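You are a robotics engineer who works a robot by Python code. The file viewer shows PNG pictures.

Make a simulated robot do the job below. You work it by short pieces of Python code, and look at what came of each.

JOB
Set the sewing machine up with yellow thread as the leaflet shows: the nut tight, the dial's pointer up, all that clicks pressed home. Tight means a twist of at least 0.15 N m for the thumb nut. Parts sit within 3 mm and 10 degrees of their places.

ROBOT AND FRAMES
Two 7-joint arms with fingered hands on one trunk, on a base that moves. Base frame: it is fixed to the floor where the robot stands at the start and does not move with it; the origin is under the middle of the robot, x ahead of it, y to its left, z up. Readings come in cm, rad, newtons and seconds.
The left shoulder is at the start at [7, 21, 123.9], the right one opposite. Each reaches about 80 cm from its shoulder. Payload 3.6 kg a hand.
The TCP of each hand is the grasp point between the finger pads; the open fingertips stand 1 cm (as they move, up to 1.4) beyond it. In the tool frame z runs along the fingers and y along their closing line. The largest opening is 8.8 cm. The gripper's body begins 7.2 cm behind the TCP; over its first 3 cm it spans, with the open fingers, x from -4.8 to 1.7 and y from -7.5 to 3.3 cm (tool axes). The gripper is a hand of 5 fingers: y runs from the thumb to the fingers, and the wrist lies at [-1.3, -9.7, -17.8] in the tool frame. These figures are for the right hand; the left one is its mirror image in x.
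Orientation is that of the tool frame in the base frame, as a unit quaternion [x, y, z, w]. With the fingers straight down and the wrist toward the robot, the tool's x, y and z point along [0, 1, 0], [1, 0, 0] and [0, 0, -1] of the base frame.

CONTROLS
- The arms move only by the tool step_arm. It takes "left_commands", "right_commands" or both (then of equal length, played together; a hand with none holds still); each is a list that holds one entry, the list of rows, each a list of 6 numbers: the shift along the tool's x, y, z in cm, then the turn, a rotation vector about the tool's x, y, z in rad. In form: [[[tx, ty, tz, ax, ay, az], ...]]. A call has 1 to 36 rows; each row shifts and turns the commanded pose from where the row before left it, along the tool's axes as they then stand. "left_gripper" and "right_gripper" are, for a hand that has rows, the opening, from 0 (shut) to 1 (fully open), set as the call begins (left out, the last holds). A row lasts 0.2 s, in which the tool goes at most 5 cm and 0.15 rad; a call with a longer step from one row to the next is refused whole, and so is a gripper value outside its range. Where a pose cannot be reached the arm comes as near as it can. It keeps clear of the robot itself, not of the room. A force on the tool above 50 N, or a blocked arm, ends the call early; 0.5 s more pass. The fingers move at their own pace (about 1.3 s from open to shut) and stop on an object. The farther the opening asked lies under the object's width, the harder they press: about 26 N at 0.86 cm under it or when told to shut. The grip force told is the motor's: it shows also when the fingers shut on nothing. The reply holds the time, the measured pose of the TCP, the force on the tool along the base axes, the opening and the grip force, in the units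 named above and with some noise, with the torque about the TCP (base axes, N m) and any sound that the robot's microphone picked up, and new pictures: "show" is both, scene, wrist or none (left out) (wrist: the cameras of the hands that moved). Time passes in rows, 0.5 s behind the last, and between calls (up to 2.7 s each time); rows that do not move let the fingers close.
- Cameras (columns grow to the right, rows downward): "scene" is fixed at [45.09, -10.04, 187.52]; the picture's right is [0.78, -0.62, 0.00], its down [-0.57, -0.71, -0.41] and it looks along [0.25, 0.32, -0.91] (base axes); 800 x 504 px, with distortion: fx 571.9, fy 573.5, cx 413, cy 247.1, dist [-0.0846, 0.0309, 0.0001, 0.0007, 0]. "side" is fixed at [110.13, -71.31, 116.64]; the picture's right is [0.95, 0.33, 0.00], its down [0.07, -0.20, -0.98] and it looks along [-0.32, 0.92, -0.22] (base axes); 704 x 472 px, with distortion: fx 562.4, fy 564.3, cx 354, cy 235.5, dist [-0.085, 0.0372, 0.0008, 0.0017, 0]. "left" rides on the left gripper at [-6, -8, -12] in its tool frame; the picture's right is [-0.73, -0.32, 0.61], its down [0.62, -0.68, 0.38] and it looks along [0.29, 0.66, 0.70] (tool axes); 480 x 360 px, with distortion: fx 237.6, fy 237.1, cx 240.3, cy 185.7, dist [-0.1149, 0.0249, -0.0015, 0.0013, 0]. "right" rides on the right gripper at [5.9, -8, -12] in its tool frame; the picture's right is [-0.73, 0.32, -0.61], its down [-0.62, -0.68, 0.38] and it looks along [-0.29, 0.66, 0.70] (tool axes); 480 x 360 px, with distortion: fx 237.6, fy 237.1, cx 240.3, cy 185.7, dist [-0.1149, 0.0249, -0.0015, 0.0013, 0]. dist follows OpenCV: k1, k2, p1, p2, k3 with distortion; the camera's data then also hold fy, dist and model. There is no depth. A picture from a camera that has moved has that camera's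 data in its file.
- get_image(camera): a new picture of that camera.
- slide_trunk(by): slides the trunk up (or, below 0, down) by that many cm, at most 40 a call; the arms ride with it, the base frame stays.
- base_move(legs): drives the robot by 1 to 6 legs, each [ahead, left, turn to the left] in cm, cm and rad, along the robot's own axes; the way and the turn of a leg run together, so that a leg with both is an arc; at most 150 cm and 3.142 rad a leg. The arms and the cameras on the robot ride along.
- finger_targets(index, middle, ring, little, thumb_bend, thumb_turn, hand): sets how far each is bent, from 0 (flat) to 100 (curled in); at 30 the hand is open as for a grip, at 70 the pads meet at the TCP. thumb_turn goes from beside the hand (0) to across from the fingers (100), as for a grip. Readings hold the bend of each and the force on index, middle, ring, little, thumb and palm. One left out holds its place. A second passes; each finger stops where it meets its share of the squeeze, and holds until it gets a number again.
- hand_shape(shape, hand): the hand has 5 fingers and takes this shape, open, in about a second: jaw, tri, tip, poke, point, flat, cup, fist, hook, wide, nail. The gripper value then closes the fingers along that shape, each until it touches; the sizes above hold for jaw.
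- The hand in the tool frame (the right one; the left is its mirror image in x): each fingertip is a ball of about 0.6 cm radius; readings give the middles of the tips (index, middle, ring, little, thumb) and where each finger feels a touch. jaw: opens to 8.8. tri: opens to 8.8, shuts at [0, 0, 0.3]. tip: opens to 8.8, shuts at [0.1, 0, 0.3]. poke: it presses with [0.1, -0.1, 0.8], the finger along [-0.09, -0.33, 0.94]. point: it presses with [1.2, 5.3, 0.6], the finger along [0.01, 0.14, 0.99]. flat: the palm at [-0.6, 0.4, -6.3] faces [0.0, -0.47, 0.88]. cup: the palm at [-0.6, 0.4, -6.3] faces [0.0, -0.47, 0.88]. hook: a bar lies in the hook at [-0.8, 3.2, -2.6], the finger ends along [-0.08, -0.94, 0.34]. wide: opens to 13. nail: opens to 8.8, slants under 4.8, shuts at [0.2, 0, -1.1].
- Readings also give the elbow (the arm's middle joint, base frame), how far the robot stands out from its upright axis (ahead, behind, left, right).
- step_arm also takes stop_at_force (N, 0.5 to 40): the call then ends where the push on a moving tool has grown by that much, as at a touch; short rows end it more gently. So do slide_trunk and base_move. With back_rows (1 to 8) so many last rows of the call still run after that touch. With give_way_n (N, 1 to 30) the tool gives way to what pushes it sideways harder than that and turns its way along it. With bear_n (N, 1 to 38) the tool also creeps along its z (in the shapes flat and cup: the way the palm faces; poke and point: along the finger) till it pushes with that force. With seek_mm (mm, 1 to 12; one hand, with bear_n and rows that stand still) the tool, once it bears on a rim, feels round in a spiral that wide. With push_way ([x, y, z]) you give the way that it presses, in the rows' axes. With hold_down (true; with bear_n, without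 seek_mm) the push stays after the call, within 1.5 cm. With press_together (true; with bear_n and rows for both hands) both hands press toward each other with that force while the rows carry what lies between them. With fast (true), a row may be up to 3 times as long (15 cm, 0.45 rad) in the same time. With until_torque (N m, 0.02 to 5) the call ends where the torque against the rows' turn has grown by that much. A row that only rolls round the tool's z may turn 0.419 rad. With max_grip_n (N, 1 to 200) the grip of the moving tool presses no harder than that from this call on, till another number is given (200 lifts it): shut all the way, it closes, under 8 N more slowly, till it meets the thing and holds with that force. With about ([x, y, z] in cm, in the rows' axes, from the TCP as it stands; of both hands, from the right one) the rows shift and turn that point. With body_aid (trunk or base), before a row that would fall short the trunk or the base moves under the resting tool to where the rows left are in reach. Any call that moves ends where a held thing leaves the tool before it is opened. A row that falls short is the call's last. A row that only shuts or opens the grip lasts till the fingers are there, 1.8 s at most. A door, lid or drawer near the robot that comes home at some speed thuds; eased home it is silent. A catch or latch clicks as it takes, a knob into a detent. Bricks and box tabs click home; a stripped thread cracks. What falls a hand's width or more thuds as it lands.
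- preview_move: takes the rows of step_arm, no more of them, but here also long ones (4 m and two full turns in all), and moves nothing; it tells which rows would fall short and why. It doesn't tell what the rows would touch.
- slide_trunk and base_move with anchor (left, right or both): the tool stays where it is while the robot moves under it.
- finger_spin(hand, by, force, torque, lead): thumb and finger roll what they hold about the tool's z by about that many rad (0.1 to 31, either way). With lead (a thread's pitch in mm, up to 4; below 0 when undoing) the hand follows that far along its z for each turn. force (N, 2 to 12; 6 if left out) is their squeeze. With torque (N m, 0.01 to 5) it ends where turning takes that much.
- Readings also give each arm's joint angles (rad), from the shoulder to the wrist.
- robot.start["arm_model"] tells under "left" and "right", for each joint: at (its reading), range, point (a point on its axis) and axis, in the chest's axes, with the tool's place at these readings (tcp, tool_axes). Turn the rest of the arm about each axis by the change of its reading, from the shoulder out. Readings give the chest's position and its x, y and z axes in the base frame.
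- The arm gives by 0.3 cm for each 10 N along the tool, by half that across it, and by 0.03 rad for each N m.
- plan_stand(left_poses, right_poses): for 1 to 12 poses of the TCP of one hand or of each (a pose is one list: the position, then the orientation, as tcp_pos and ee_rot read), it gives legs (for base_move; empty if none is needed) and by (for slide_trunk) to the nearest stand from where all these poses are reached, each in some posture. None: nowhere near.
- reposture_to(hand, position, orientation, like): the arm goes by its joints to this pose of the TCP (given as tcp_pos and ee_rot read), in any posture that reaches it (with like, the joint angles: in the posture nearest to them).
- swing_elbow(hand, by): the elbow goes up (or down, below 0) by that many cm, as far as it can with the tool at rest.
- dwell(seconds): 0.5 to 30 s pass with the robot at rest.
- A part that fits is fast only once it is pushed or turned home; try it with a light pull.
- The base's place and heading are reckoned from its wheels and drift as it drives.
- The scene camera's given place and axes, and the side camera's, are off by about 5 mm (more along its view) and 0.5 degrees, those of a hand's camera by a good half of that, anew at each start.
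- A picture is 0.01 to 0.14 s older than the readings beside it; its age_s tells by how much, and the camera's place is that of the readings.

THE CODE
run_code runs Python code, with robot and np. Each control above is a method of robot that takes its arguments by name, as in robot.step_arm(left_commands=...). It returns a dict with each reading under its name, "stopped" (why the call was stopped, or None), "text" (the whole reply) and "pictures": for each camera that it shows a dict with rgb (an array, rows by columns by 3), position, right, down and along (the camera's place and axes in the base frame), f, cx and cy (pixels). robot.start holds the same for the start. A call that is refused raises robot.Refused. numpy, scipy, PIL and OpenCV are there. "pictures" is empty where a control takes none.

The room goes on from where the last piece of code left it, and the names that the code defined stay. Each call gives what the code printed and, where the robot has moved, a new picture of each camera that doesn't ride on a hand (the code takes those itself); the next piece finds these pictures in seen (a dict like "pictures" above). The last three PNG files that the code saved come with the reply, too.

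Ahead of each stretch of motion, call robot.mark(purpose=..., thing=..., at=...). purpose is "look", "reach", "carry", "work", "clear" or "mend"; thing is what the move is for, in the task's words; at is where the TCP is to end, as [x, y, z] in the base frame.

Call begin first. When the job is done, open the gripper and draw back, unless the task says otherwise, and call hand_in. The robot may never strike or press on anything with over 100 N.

Request:
begin()

```text
The code runs in /workdir/runs/start0.
clock: 0.0
left_tcp_pos: [40.02, 37.82, 122.61]
left_ee_rot: [0.707, 0.707, -0.002, 0.0]
left_wrist_force: [0.0, 0.9, 0.1]
left_moment: [0.02, 0.0, 0.01]
left_width: 8.77
left_finger_force: 0.1
left_shape: jaw
left_bend: [30.0, 30.0, 30.0, 30.0, 30.0, 97.0]
left_finger forces: [0.1, 0.0, 0.1, 0.1, 0.1, 0.1]
left_fingertips: [[-0.51, 4.94, 0.17], [0.9, 5.03, 0.25], [2.23, 4.99, -0.03], [3.68, 4.8, -1.61], [0.05, -5.08, 0.11]]
left_joint angles: [0.618, 1.857, -0.171, 2.15, 1.71, -1.251, 0.536]
left_elbow: [4.59, 50.62, 132.37]
right_tcp_pos: [50.4, -0.27, 117.84]
right_ee_rot: [0.707, 0.707, -0.001, 0.0]
right_wrist_force: [0.9, 0.1, -0.4]
right_moment: [-0.05, -0.01, -0.02]
right_width: 8.77
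right_finger_force: 0.0
right_shape: jaw
right_bend: [30.0, 30.0, 30.0, 30.0, 30.0, 97.0]
right_finger forces: [0.0, 0.0, 0.0, 0.0, 0.0, 0.0]
right_fingertips: [[0.46, 4.91, 0.21], [-0.89, 4.94, 0.29], [-2.33, 4.94, -0.01], [-3.62, 4.85, -1.63], [0.0, -5.1, 0.13]]
right_joint angles: [2.049, 0.391, -1.723, 1.866, -1.785, 1.412, -1.639]
right_elbow: [33.41, -30.01, 136.98]
trunk travel left (down, up): [-77.5, 16.5]
robot x, y, heading: [-0.03, -0.23, -0.0]
stands out: [56.7, 26.7, 58.1, 35.8]
chest position: [0.18, -0.01, 123.86]
chest axes: [[1.0, 0.0, -0.0021], [0.0, 1.0, -0.0013], [0.0021, 0.0013, 1.0]]
at 0 s; pictures: scene, side
```

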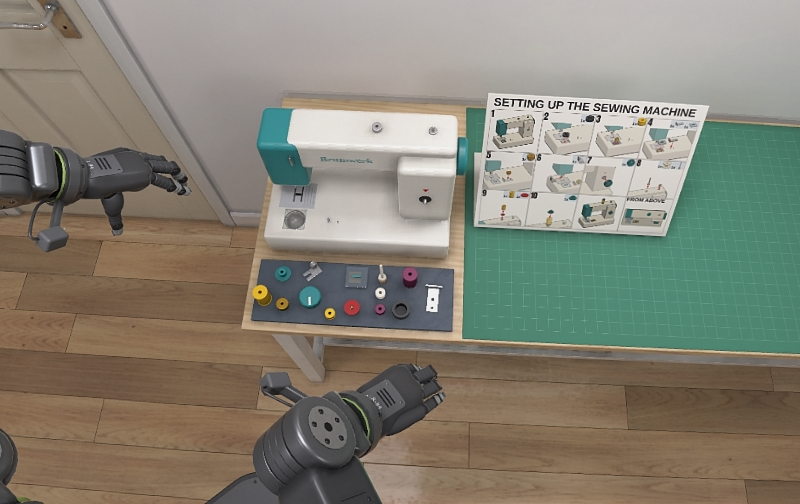

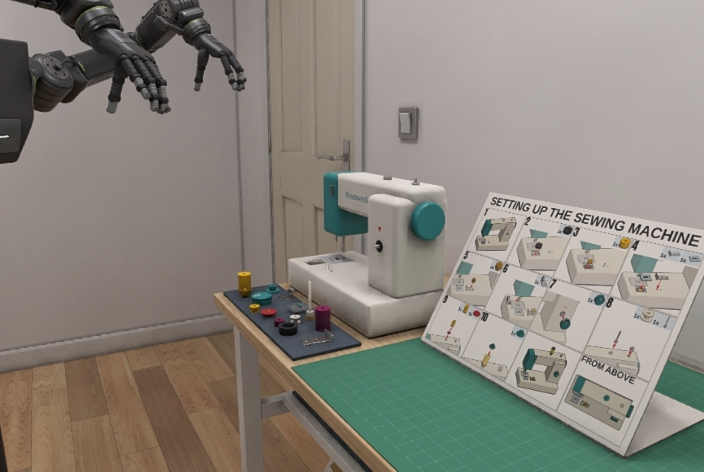

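```python
from PIL import Image
import cv2, os
print(robot.start.keys())
print(robot.start['pictures'].keys())
P=robot.start['pictures']
for k,v in P.items(): print(k,{a:(b if a!='rgb' else b.shape) for a,b in v.items()})
def crop(img,box,s,name):
    im=Image.fromarray(np.asarray(img).astype(np.uint8)).crop(box)
    im=im.resize((int(im.width*s),int(im.height*s)),Image.LANCZOS); im.save(name)
crop(P['scene']['rgb'],(465,85,720,245),5,'a.png')
crop(P['side']['rgb'],(410,180,704,470),4,'b.png')
crop(P['scene']['rgb'],(235,95,480,340),5,'c.png')
print(robot.start['arm_model'])
```

```text
dict_keys(['stopped', 'text', 'clock', 'left_tcp_pos', 'left_ee_rot', 'left_wrist_force', 'left_moment', 'left_width', 'left_finger_force', 'left_shape', 'left_bend', 'left_finger forces', 'left_fingertips', 'left_joint angles', 'left_elbow', 'right_tcp_pos', 'right_ee_rot', 'right_wrist_force', 'right_moment', 'right_width', 'right_finger_force', 'right_shape', 'right_bend', 'right_finger forces', 'right_fingertips', 'right_joint angles', 'right_elbow', 'trunk travel left (down, up)', 'robot x, y, heading', 'stands out', 'chest position', 'chest axes', 'pictures', 'arm_model'])
dict_keys(['scene', 'right', 'left', 'side'])
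scene {'position': array([ 45.09, -10.04, 187.52]), 'right': array([ 0.7833, -0.6216,  0.    ]), 'down': array([-0.5671, -0.7146, -0.4095]), 'along': array([ 0.2546,  0.3208, -0.9123]), 'f': 571.9, 'cx': 413.0, 'cy': 247.1, 'fy': 573.5, 'dist': array([-0.0846,  0.0309,  0.0001,  0.0007,  0.    ]), 'model': 'radial', 'age_s': 0.033, 'rgb': (504, 800, 3)}
right {'position': array([ 42.27,   5.82, 129.84]), 'right': array([ 0.322 , -0.7253,  0.6085]), 'down': array([-0.6828, -0.6231, -0.3814]), 'along': array([ 0.6557, -0.2926, -0.696 ]), 'f': 237.6, 'cx': 240.3, 'cy': 185.7, 'fy': 237.1, 'dist': array([-0.1149,  0.0249, -0.0015,  0.0013,  0.    ]), 'model': 'radial', 'age_s': 0.044, 'rgb': (360, 480, 3)}
left {'position': array([ 32.09,  31.75, 134.53]), 'right': array([-0.3235, -0.7271, -0.6055]), 'down': array([-0.6818,  0.6228, -0.3836]), 'along': array([ 0.6561,  0.2887, -0.6973]), 'f': 237.6, 'cx': 240.3, 'cy': 185.7, 'fy': 237.1, 'dist': array([-0.1149,  0.0249, -0.0015,  0.0013,  0.    ]), 'model': 'radial', 'age_s': 0.03, 'rgb': (360, 480, 3)}
side {'position': array([110.13, -71.31, 116.64]), 'right': array([0.9455, 0.3256, 0.    ]), 'down': array([ 0.0703, -0.2041, -0.9764]), 'along': array([-0.3179,  0.9232, -0.2158]), 'f': 562.4, 'cx': 354.0, 'cy': 235.5, 'fy': 564.3, 'dist': array([-0.085 ,  0.0372,  0.0008,  0.0017,  0.    ]), 'model': 'radial', 'age_s': 0.035, 'rgb': (472, 704, 3)}
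{'left': {'at': [0.61802, 1.85773, -0.17017, 2.14955, 1.7106, -1.25105, 0.53582], 'range': [[-1.15192, 2.96706], [-0.40143, 2.56563], [-2.56563, 2.56563], [0.03491, 2.51327], [-2.86234, 2.86234], [-1.41372, 1.41372], [-3.00197, 3.00197]], 'point': [[6.74, 14.07, 0.05], [6.74, 20.87, 0.06], [5.22, 29.69, 2.19], [4.3, 50.42, 8.44], [13.16, 48.31, 11.97], [29.8, 38.71, 16.76], [33.12, 38.72, 12.38]], 'axis': [[0.0, -1.0, -0.0013], [0.8138, -0.0008, 0.5812], [0.1645, -0.9588, -0.2316], [0.4115, 0.2801, -0.8673], [-0.8404, 0.4848, -0.2422], [-0.4066, -0.8595, -0.3098], [-0.6043, -0.0013, 0.7967]], 'slides': [False, False, False, False, False, False, False], 'tcp': [39.54, 37.48, -0.99], 'tool_axes': [[-0.0002, 1.0, 0.0014], [1.0, 0.0002, 0.0031], [0.0031, 0.0014, -1.0]]}, 'right': {'at': [2.04902, 0.39148, -1.72264, 1.86506, -1.7853, 1.41162, -1.63869], 'range': [[-1.15192, 2.96706], [-0.40143, 2.56563], [-2.56563, 2.56563], [0.03491, 2.51327], [-2.86234, 2.86234], [-1.41372, 1.41372], [-3.00197, 3.00197]], 'point': [[6.74, -14.4, 0.01], [6.74, -21.19, 0.0], [14.28, -24.71, 3.93], [33.06, -30.25, 13.21], [37.08, -21.37, 13.65], [40.03, -1.86, 11.98], [43.36, -1.85, 7.6]], 'axis': [[0.0, -1.0, -0.0013], [0.462, 0.0012, -0.8869], [0.8197, -0.3822, 0.4266], [-0.4055, 0.1386, 0.9035], [0.1493, 0.9852, -0.0842], [-0.7948, 0.0689, -0.603], [0.6045, 0.0013, -0.7966]], 'slides': [False, False, False, False, False, False, False], 'tcp': [49.78, -0.57, -5.77], 'tool_axes': [[0.0, 1.0, 0.0017], [1.0, 0.0, 0.0033], [0.0033, 0.0017, -1.0]]}}
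at 0 s; pictures: a.png, b.png, c.png
```

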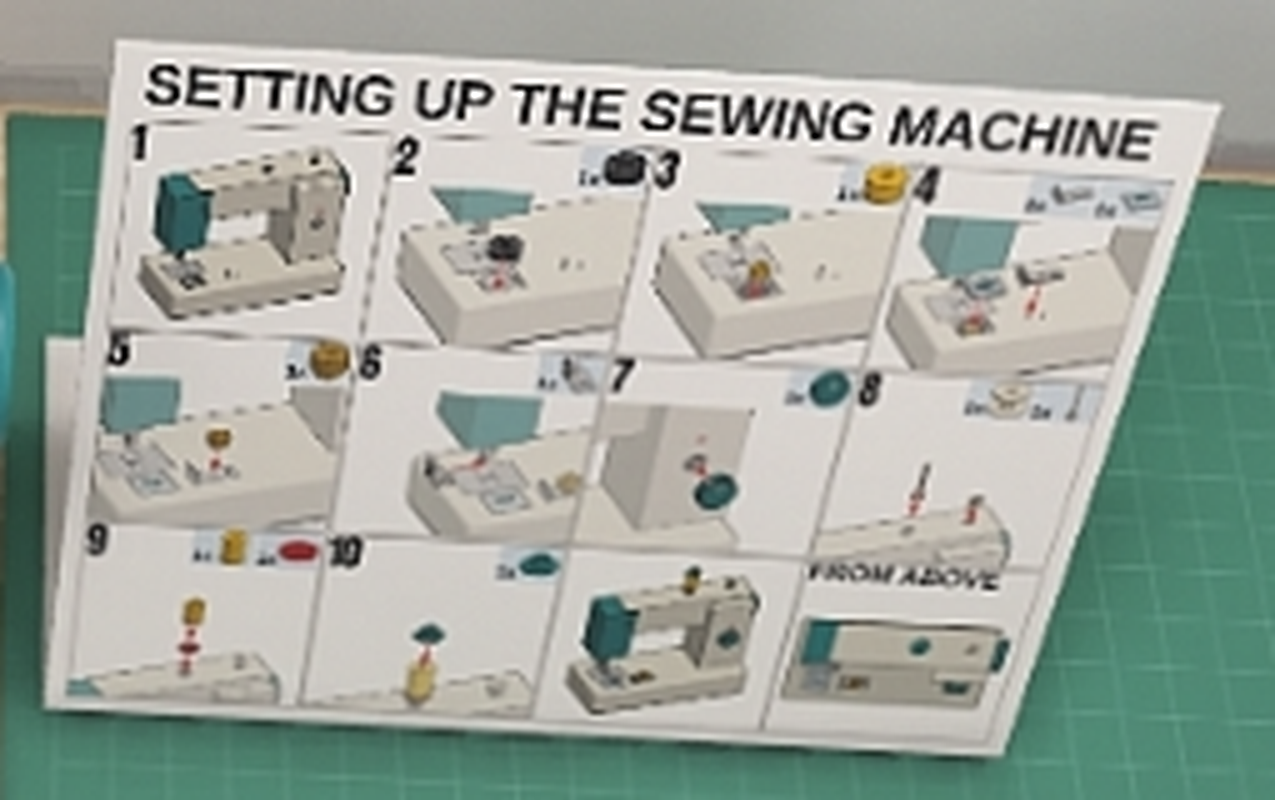

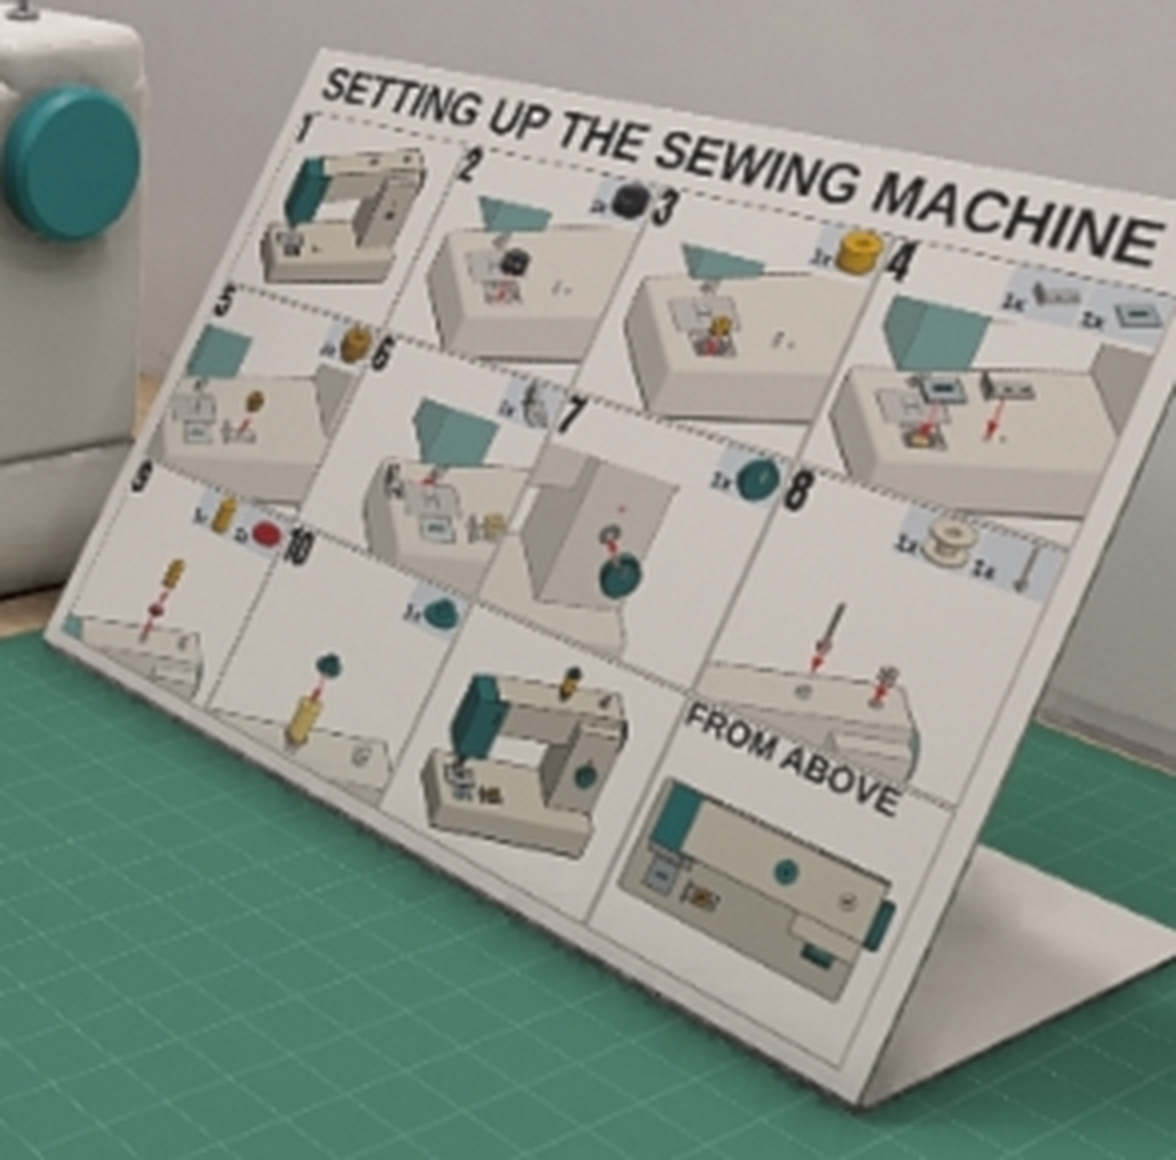

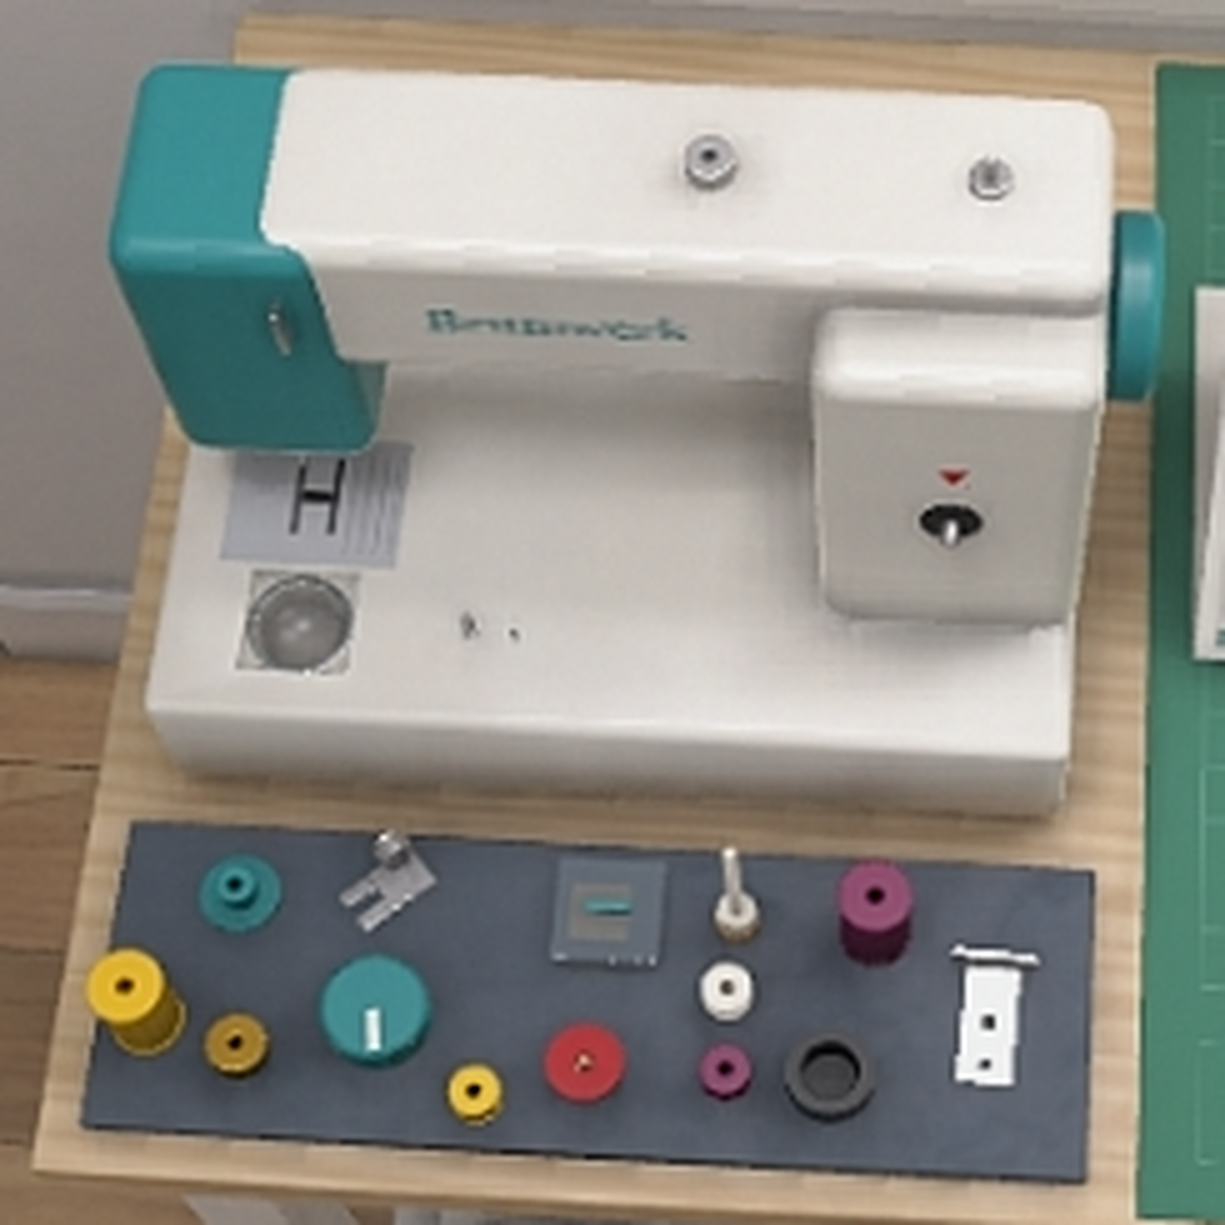

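```python
def grab(cam,n=1):
    acc=None
    for i in range(n):
        r=robot.get_image(camera=cam)
        p=r['pictures'][cam]
        a=np.asarray(p['rgb']).astype(float)
        acc=a if acc is None else acc+a
    p=dict(p); p['rgb']=np.clip(acc/n,0,255).round().astype(np.uint8)
    return p
S0=grab('scene',8); D0=grab('side',8); R0=grab('right',4); L0=grab('left',4)
crop(R0['rgb'],(0,0,480,360),2.5,'a.png')
crop(L0['rgb'],(0,0,480,360),2.5,'b.png')
crop(D0['rgb'],(210,160,460,370),5.5,'c.png')
print(robot.get_image(camera='side')['text'])
```

```text
taken
at 0 s; pictures: a.png, b.png, c.png
```

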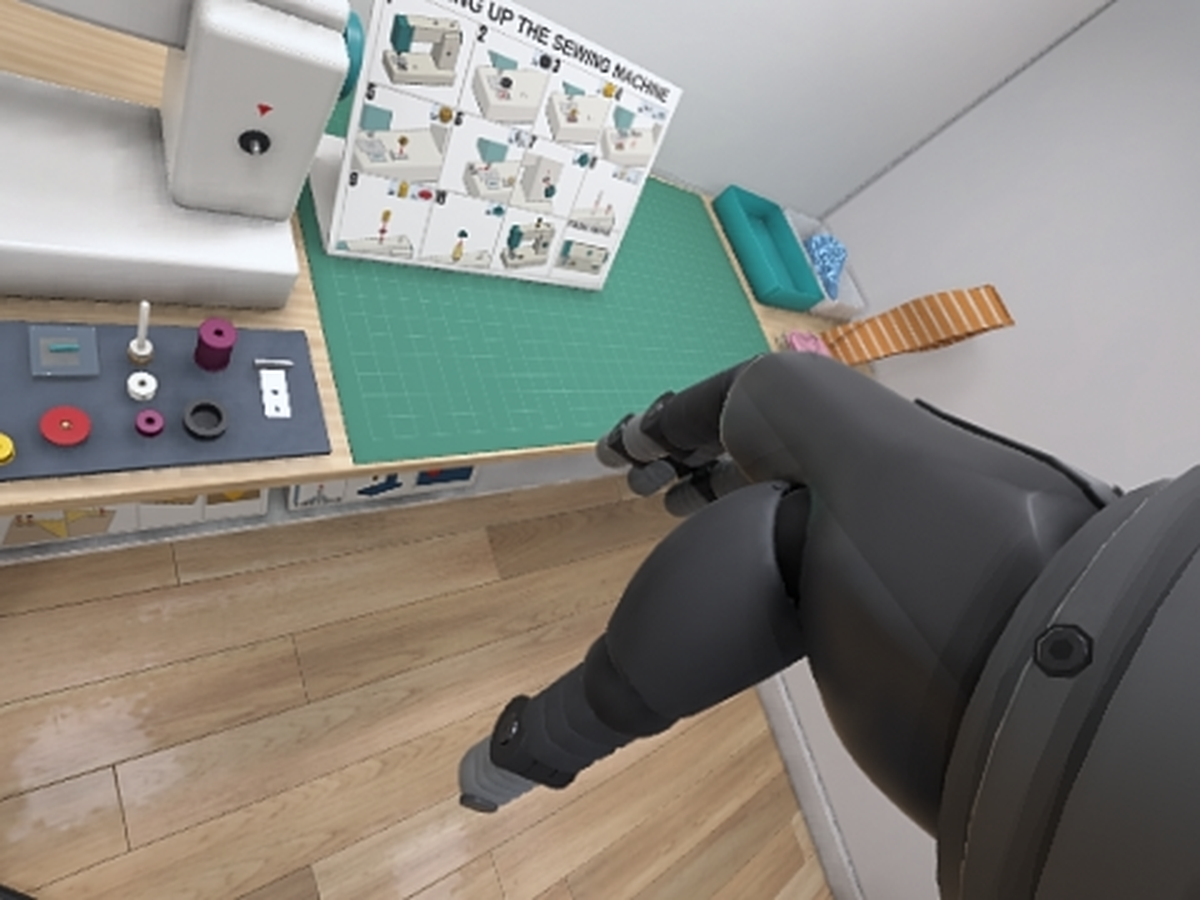

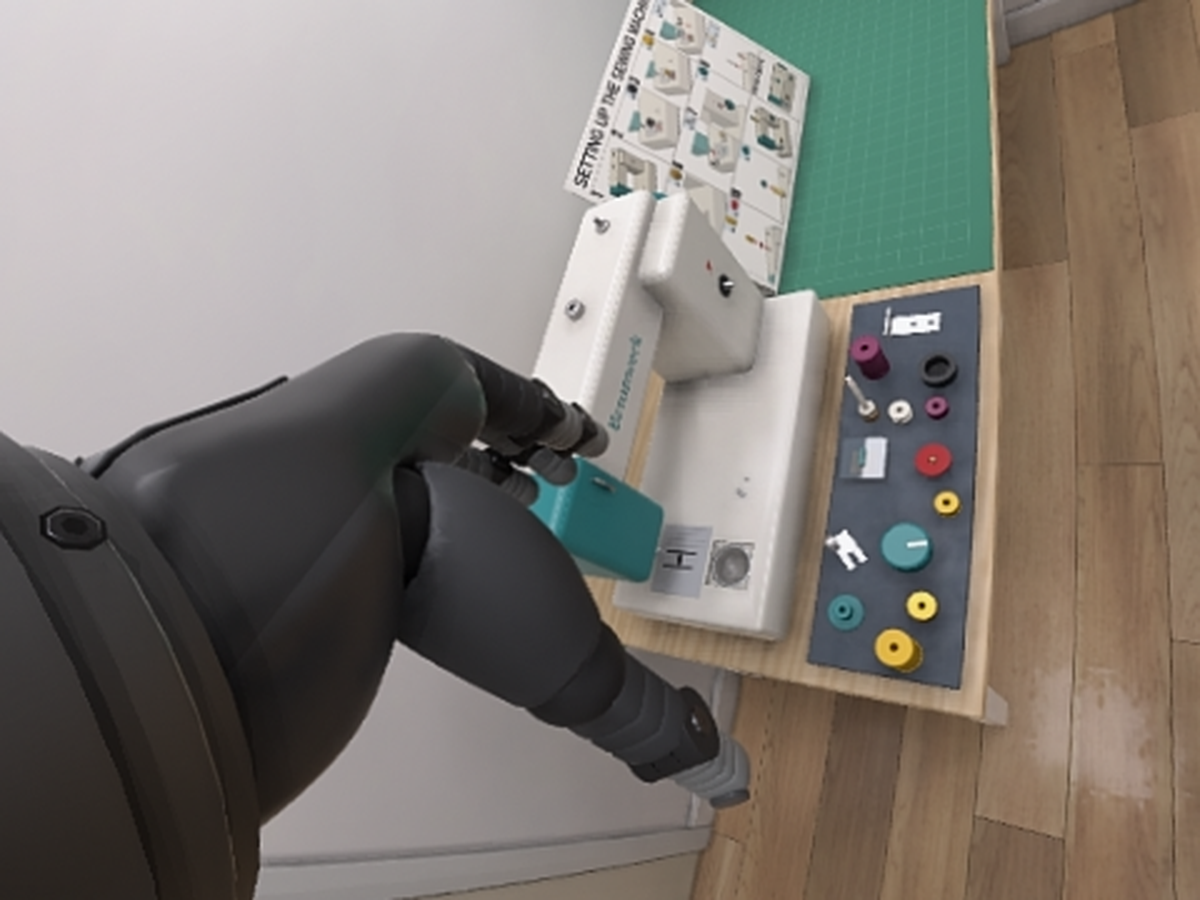

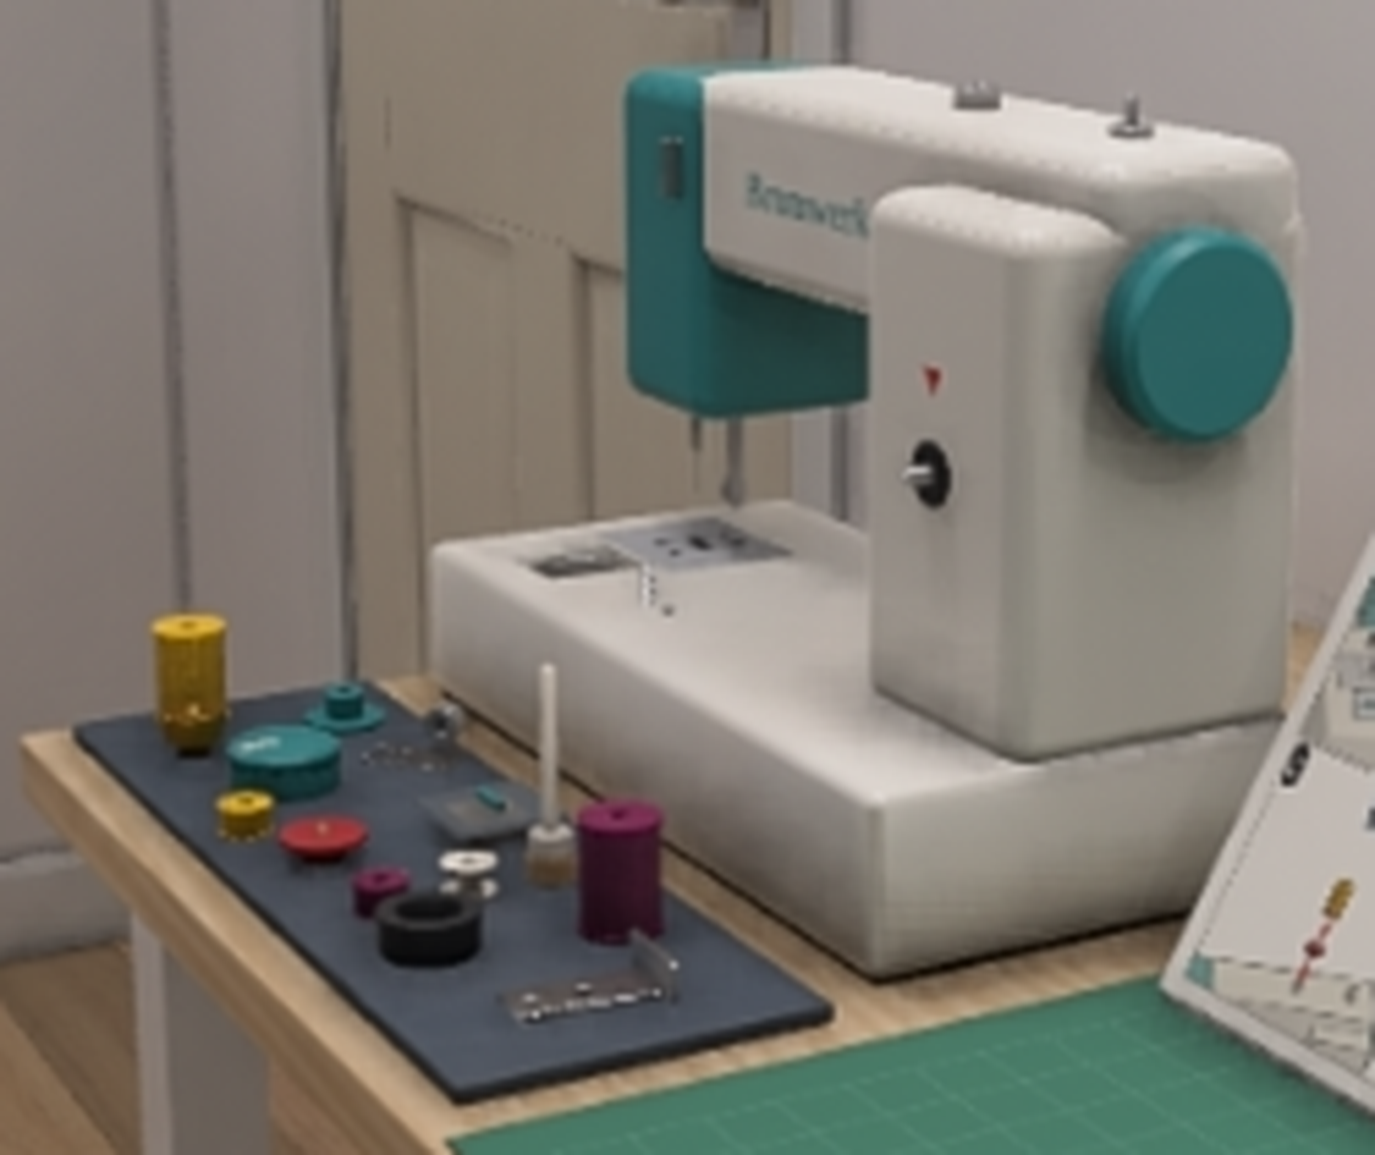

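```python
def K_(p): return np.array([[p['f'],0,p['cx']],[0,p['fy'],p['cy']],[0,0,1.]])
def Rc(p): 
    M=np.array([p['right'],p['down'],p['along']],float)
    U,_,V=np.linalg.svd(M); return U@V
def ray(p,uv):
    u=cv2.undistortPointsIter(np.array(uv,float).reshape(-1,1,2),K_(p),np.array(p['dist'],float),None,None,(cv2.TERM_CRITERIA_COUNT|cv2.TERM_CRITERIA_EPS,100,1e-9)).reshape(-1,2)
    d=np.c_[u,np.ones(len(u))]@Rc(p); d/=np.linalg.norm(d,axis=1)[:,None]
    return d[0] if len(d)==1 else d
def proj(p,X):
    X=np.array(X,float); Y=(X.reshape(-1,3)-p['position'])@Rc(p).T
    u,_=cv2.projectPoints(Y,np.zeros(3),np.zeros(3),K_(p),np.array(p['dist'],float))
    return u.reshape(X.shape[:-1]+(2,))
def onz(p,uv,z):
    d=ray(p,uv); o=np.array(p['position'])
    return o+d*((z-o[2])/d[...,2])[...,None]
def tri(*obs):
    A=np.zeros((3,3)); b=np.zeros(3)
    for p,uv in obs:
        d=ray(p,uv); M=np.eye(3)-np.outer(d,d); A+=M; b+=M@np.array(p['position'])
    X=np.linalg.solve(A,b)
    return X,[np.round(proj(p,X)-np.array(uv),1) for p,uv in obs]
np.set_printoptions(precision=2,suppress=True,linewidth=160)
def plane_view(p,O,U,V,w,h,res):
    # O top-left, U right, V down (unit), res px/cm
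    a,b=np.meshgrid((np.arange(int(w*res))+.5)/res,(np.arange(int(h*res))+.5)/res)
    X=np.array(O)+a[...,None]*np.array(U)+b[...,None]*np.array(V)
    Y=(X-p['position'])@Rc(p).T
    x=Y[...,0]/Y[...,2]; y=Y[...,1]/Y[...,2]; r2=x*x+y*y
    k1,k2,p1,p2,k3=p['dist']; c=1+k1*r2+k2*r2*r2
    xd=x*c+2*p1*x*y+p2*(r2+2*x*x); yd=y*c+p1*(r2+2*y*y)+2*p2*x*y
    return cv2.remap(np.asarray(p['rgb']),(xd*p['f']+p['cx']).astype(np.float32),(yd*p['fy']+p['cy']).astype(np.float32),cv2.INTER_LANCZOS4)
TL,e1=tri((S0,(465+116/5-.5,85+40/5-.5)),(D0,(410+322/4-.5,180+48/4-.5)))
BL,e2=tri((S0,(465+47/5-.5,85+708/5-.5)),(D0,(410+45/4-.5,180+637/4-.5)))
BR,e3=tri((S0,(465+1003/5-.5,85+753/5-.5)),(D0,(410+862/4-.5,180+1103/4-.5)))
print(TL,BL,BR,e1,e2,e3)
U=(BR-BL); w=np.linalg.norm(U); U/=w; V=BL-TL; h=np.linalg.norm(V); V/=h; print(w,h,U,V)
Image.fromarray(plane_view(D0,TL,U,V,w,h,40)).save('a.png')
Image.fromarray(plane_view(S0,TL,U,V,w,h,40)).save('b.png')
```

```text
[100.06  36.4  101.79] [90.   25.07 75.41] [122.09  -2.8   75.1 ] [array([ 0.6, -0.9]), array([-0.8,  0.6])] [array([ 0.1, -0.3]), array([-0.3,  0.2])] [array([ 0.5, -0.7]), array([-1.4,  0.7])]
42.5083283231976 30.419793000353003 [ 0.76 -0.66 -0.01] [-0.33 -0.37 -0.87]
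at 0 s; pictures: a.png, b.png
```

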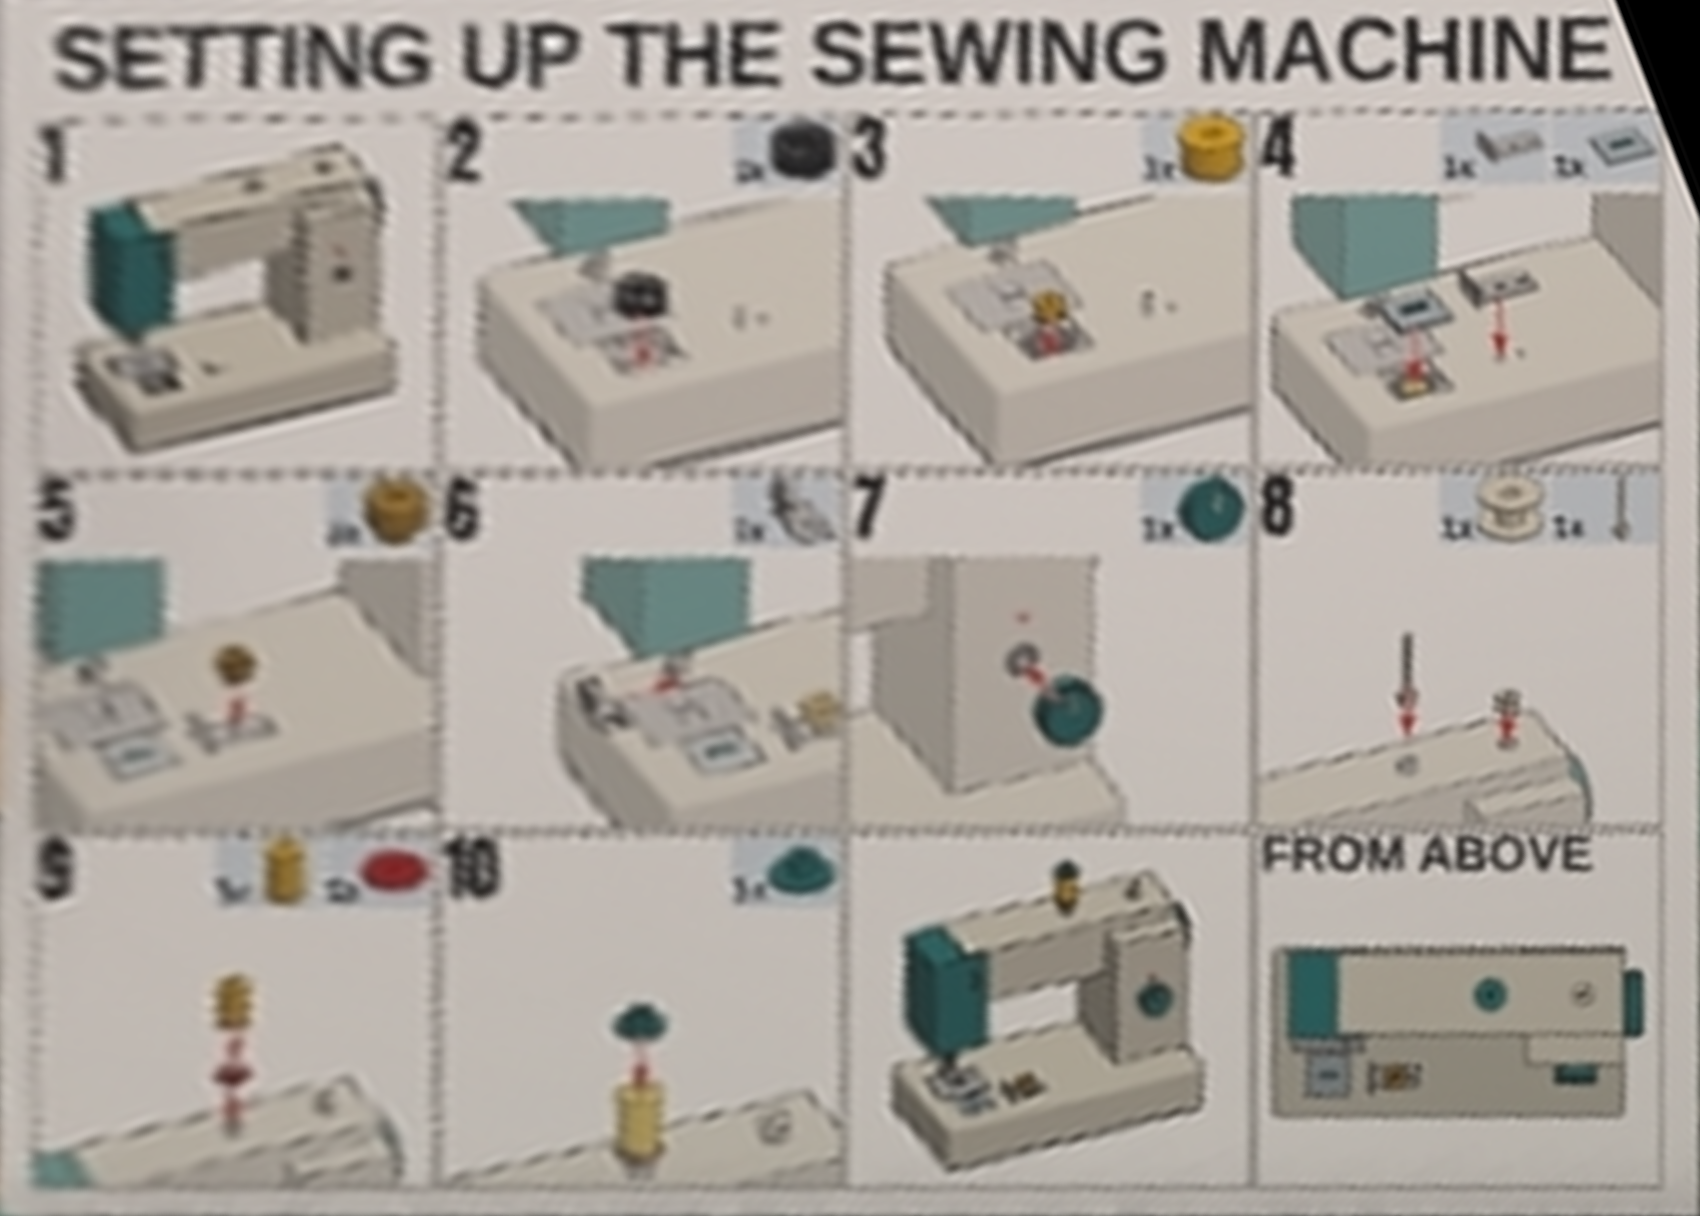

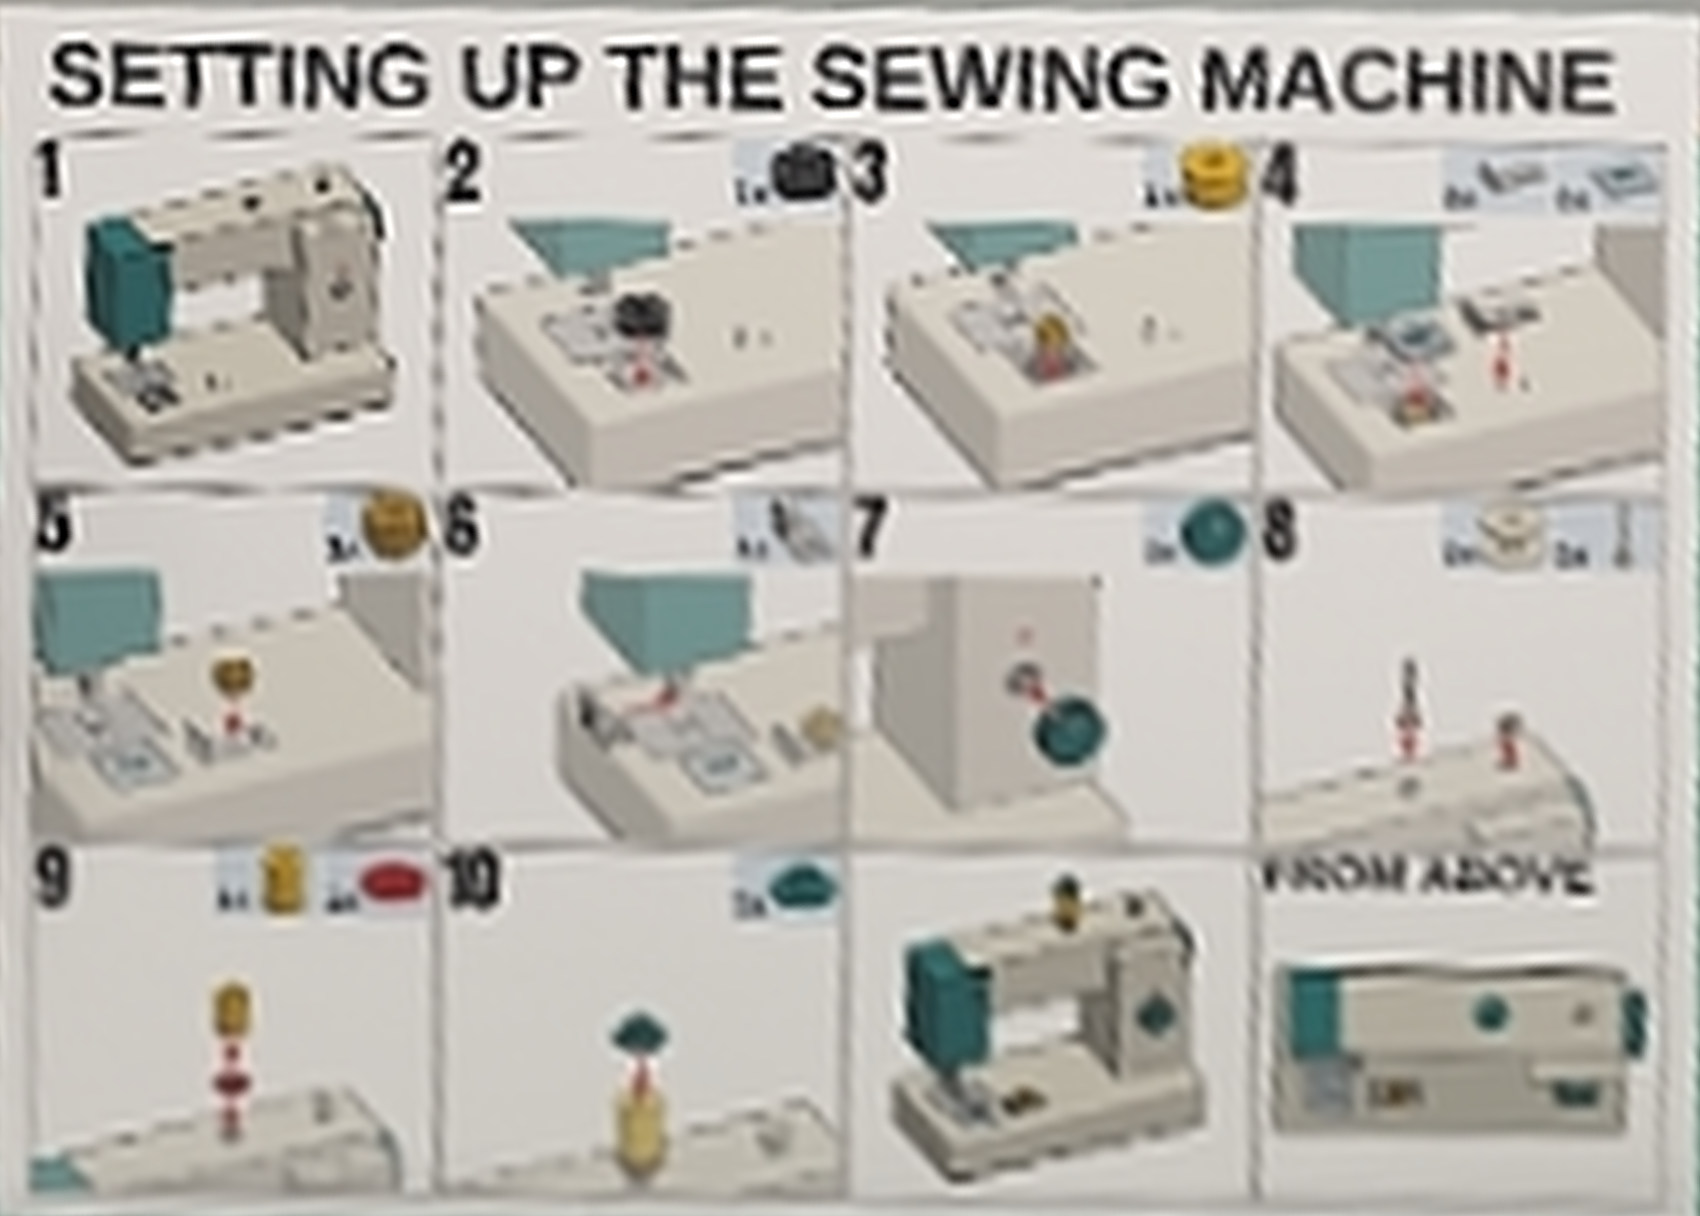

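```python
from PIL import ImageDraw, ImageFont
def zoom(p,box,s,name=None,pts=None,step=10,gain=1.0,gamma=1.0):
    img=np.asarray(p['rgb'] if isinstance(p,dict) else p).astype(float)
    img=np.clip(255*(img*gain/255)**gamma,0,255).astype(np.uint8)
    im=Image.fromarray(img).crop(box)
    im=im.resize((int(im.width*s),int(im.height*s)),Image.BICUBIC)
    d=ImageDraw.Draw(im)
    for x in range((box[0]//step+1)*step,box[2],step):
        X=(x-box[0]+.5)*s; d.line([(X,0),(X,8)],fill=(255,0,0)); d.text((X+2,8),str(x),fill=(255,0,0))
    for y in range((box[1]//step+1)*step,box[3],step):
        Y=(y-box[1]+.5)*s; d.line([(0,Y),(8,Y)],fill=(255,0,0)); d.text((10,Y-5),str(y),fill=(255,0,0))
    if pts is not None:
        for q in np.array(pts).reshape(-1,2):
            X=(q[0]-box[0]+.5)*s; Y=(q[1]-box[1]+.5)*s
            d.ellipse([X-1.5,Y-1.5,X+1.5,Y+1.5],fill=(0,255,0))
    if name: im.save(name)
    return im
def uz(box,s,X,Y): return (box[0]+X/s-.5, box[1]+Y/s-.5)
S0=grab('scene',16); D0=grab('side',16); R0=grab('right',12); L0=grab('left',12)
zoom(S0,(245,250,355,335),13,'a.png')
zoom(S0,(340,250,460,335),12,'b.png')
zoom(D0,(218,265,368,365),10,'c.png',gamma=0.8)
```

```text
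at 0 s; pictures: a.png, b.png, c.png
```

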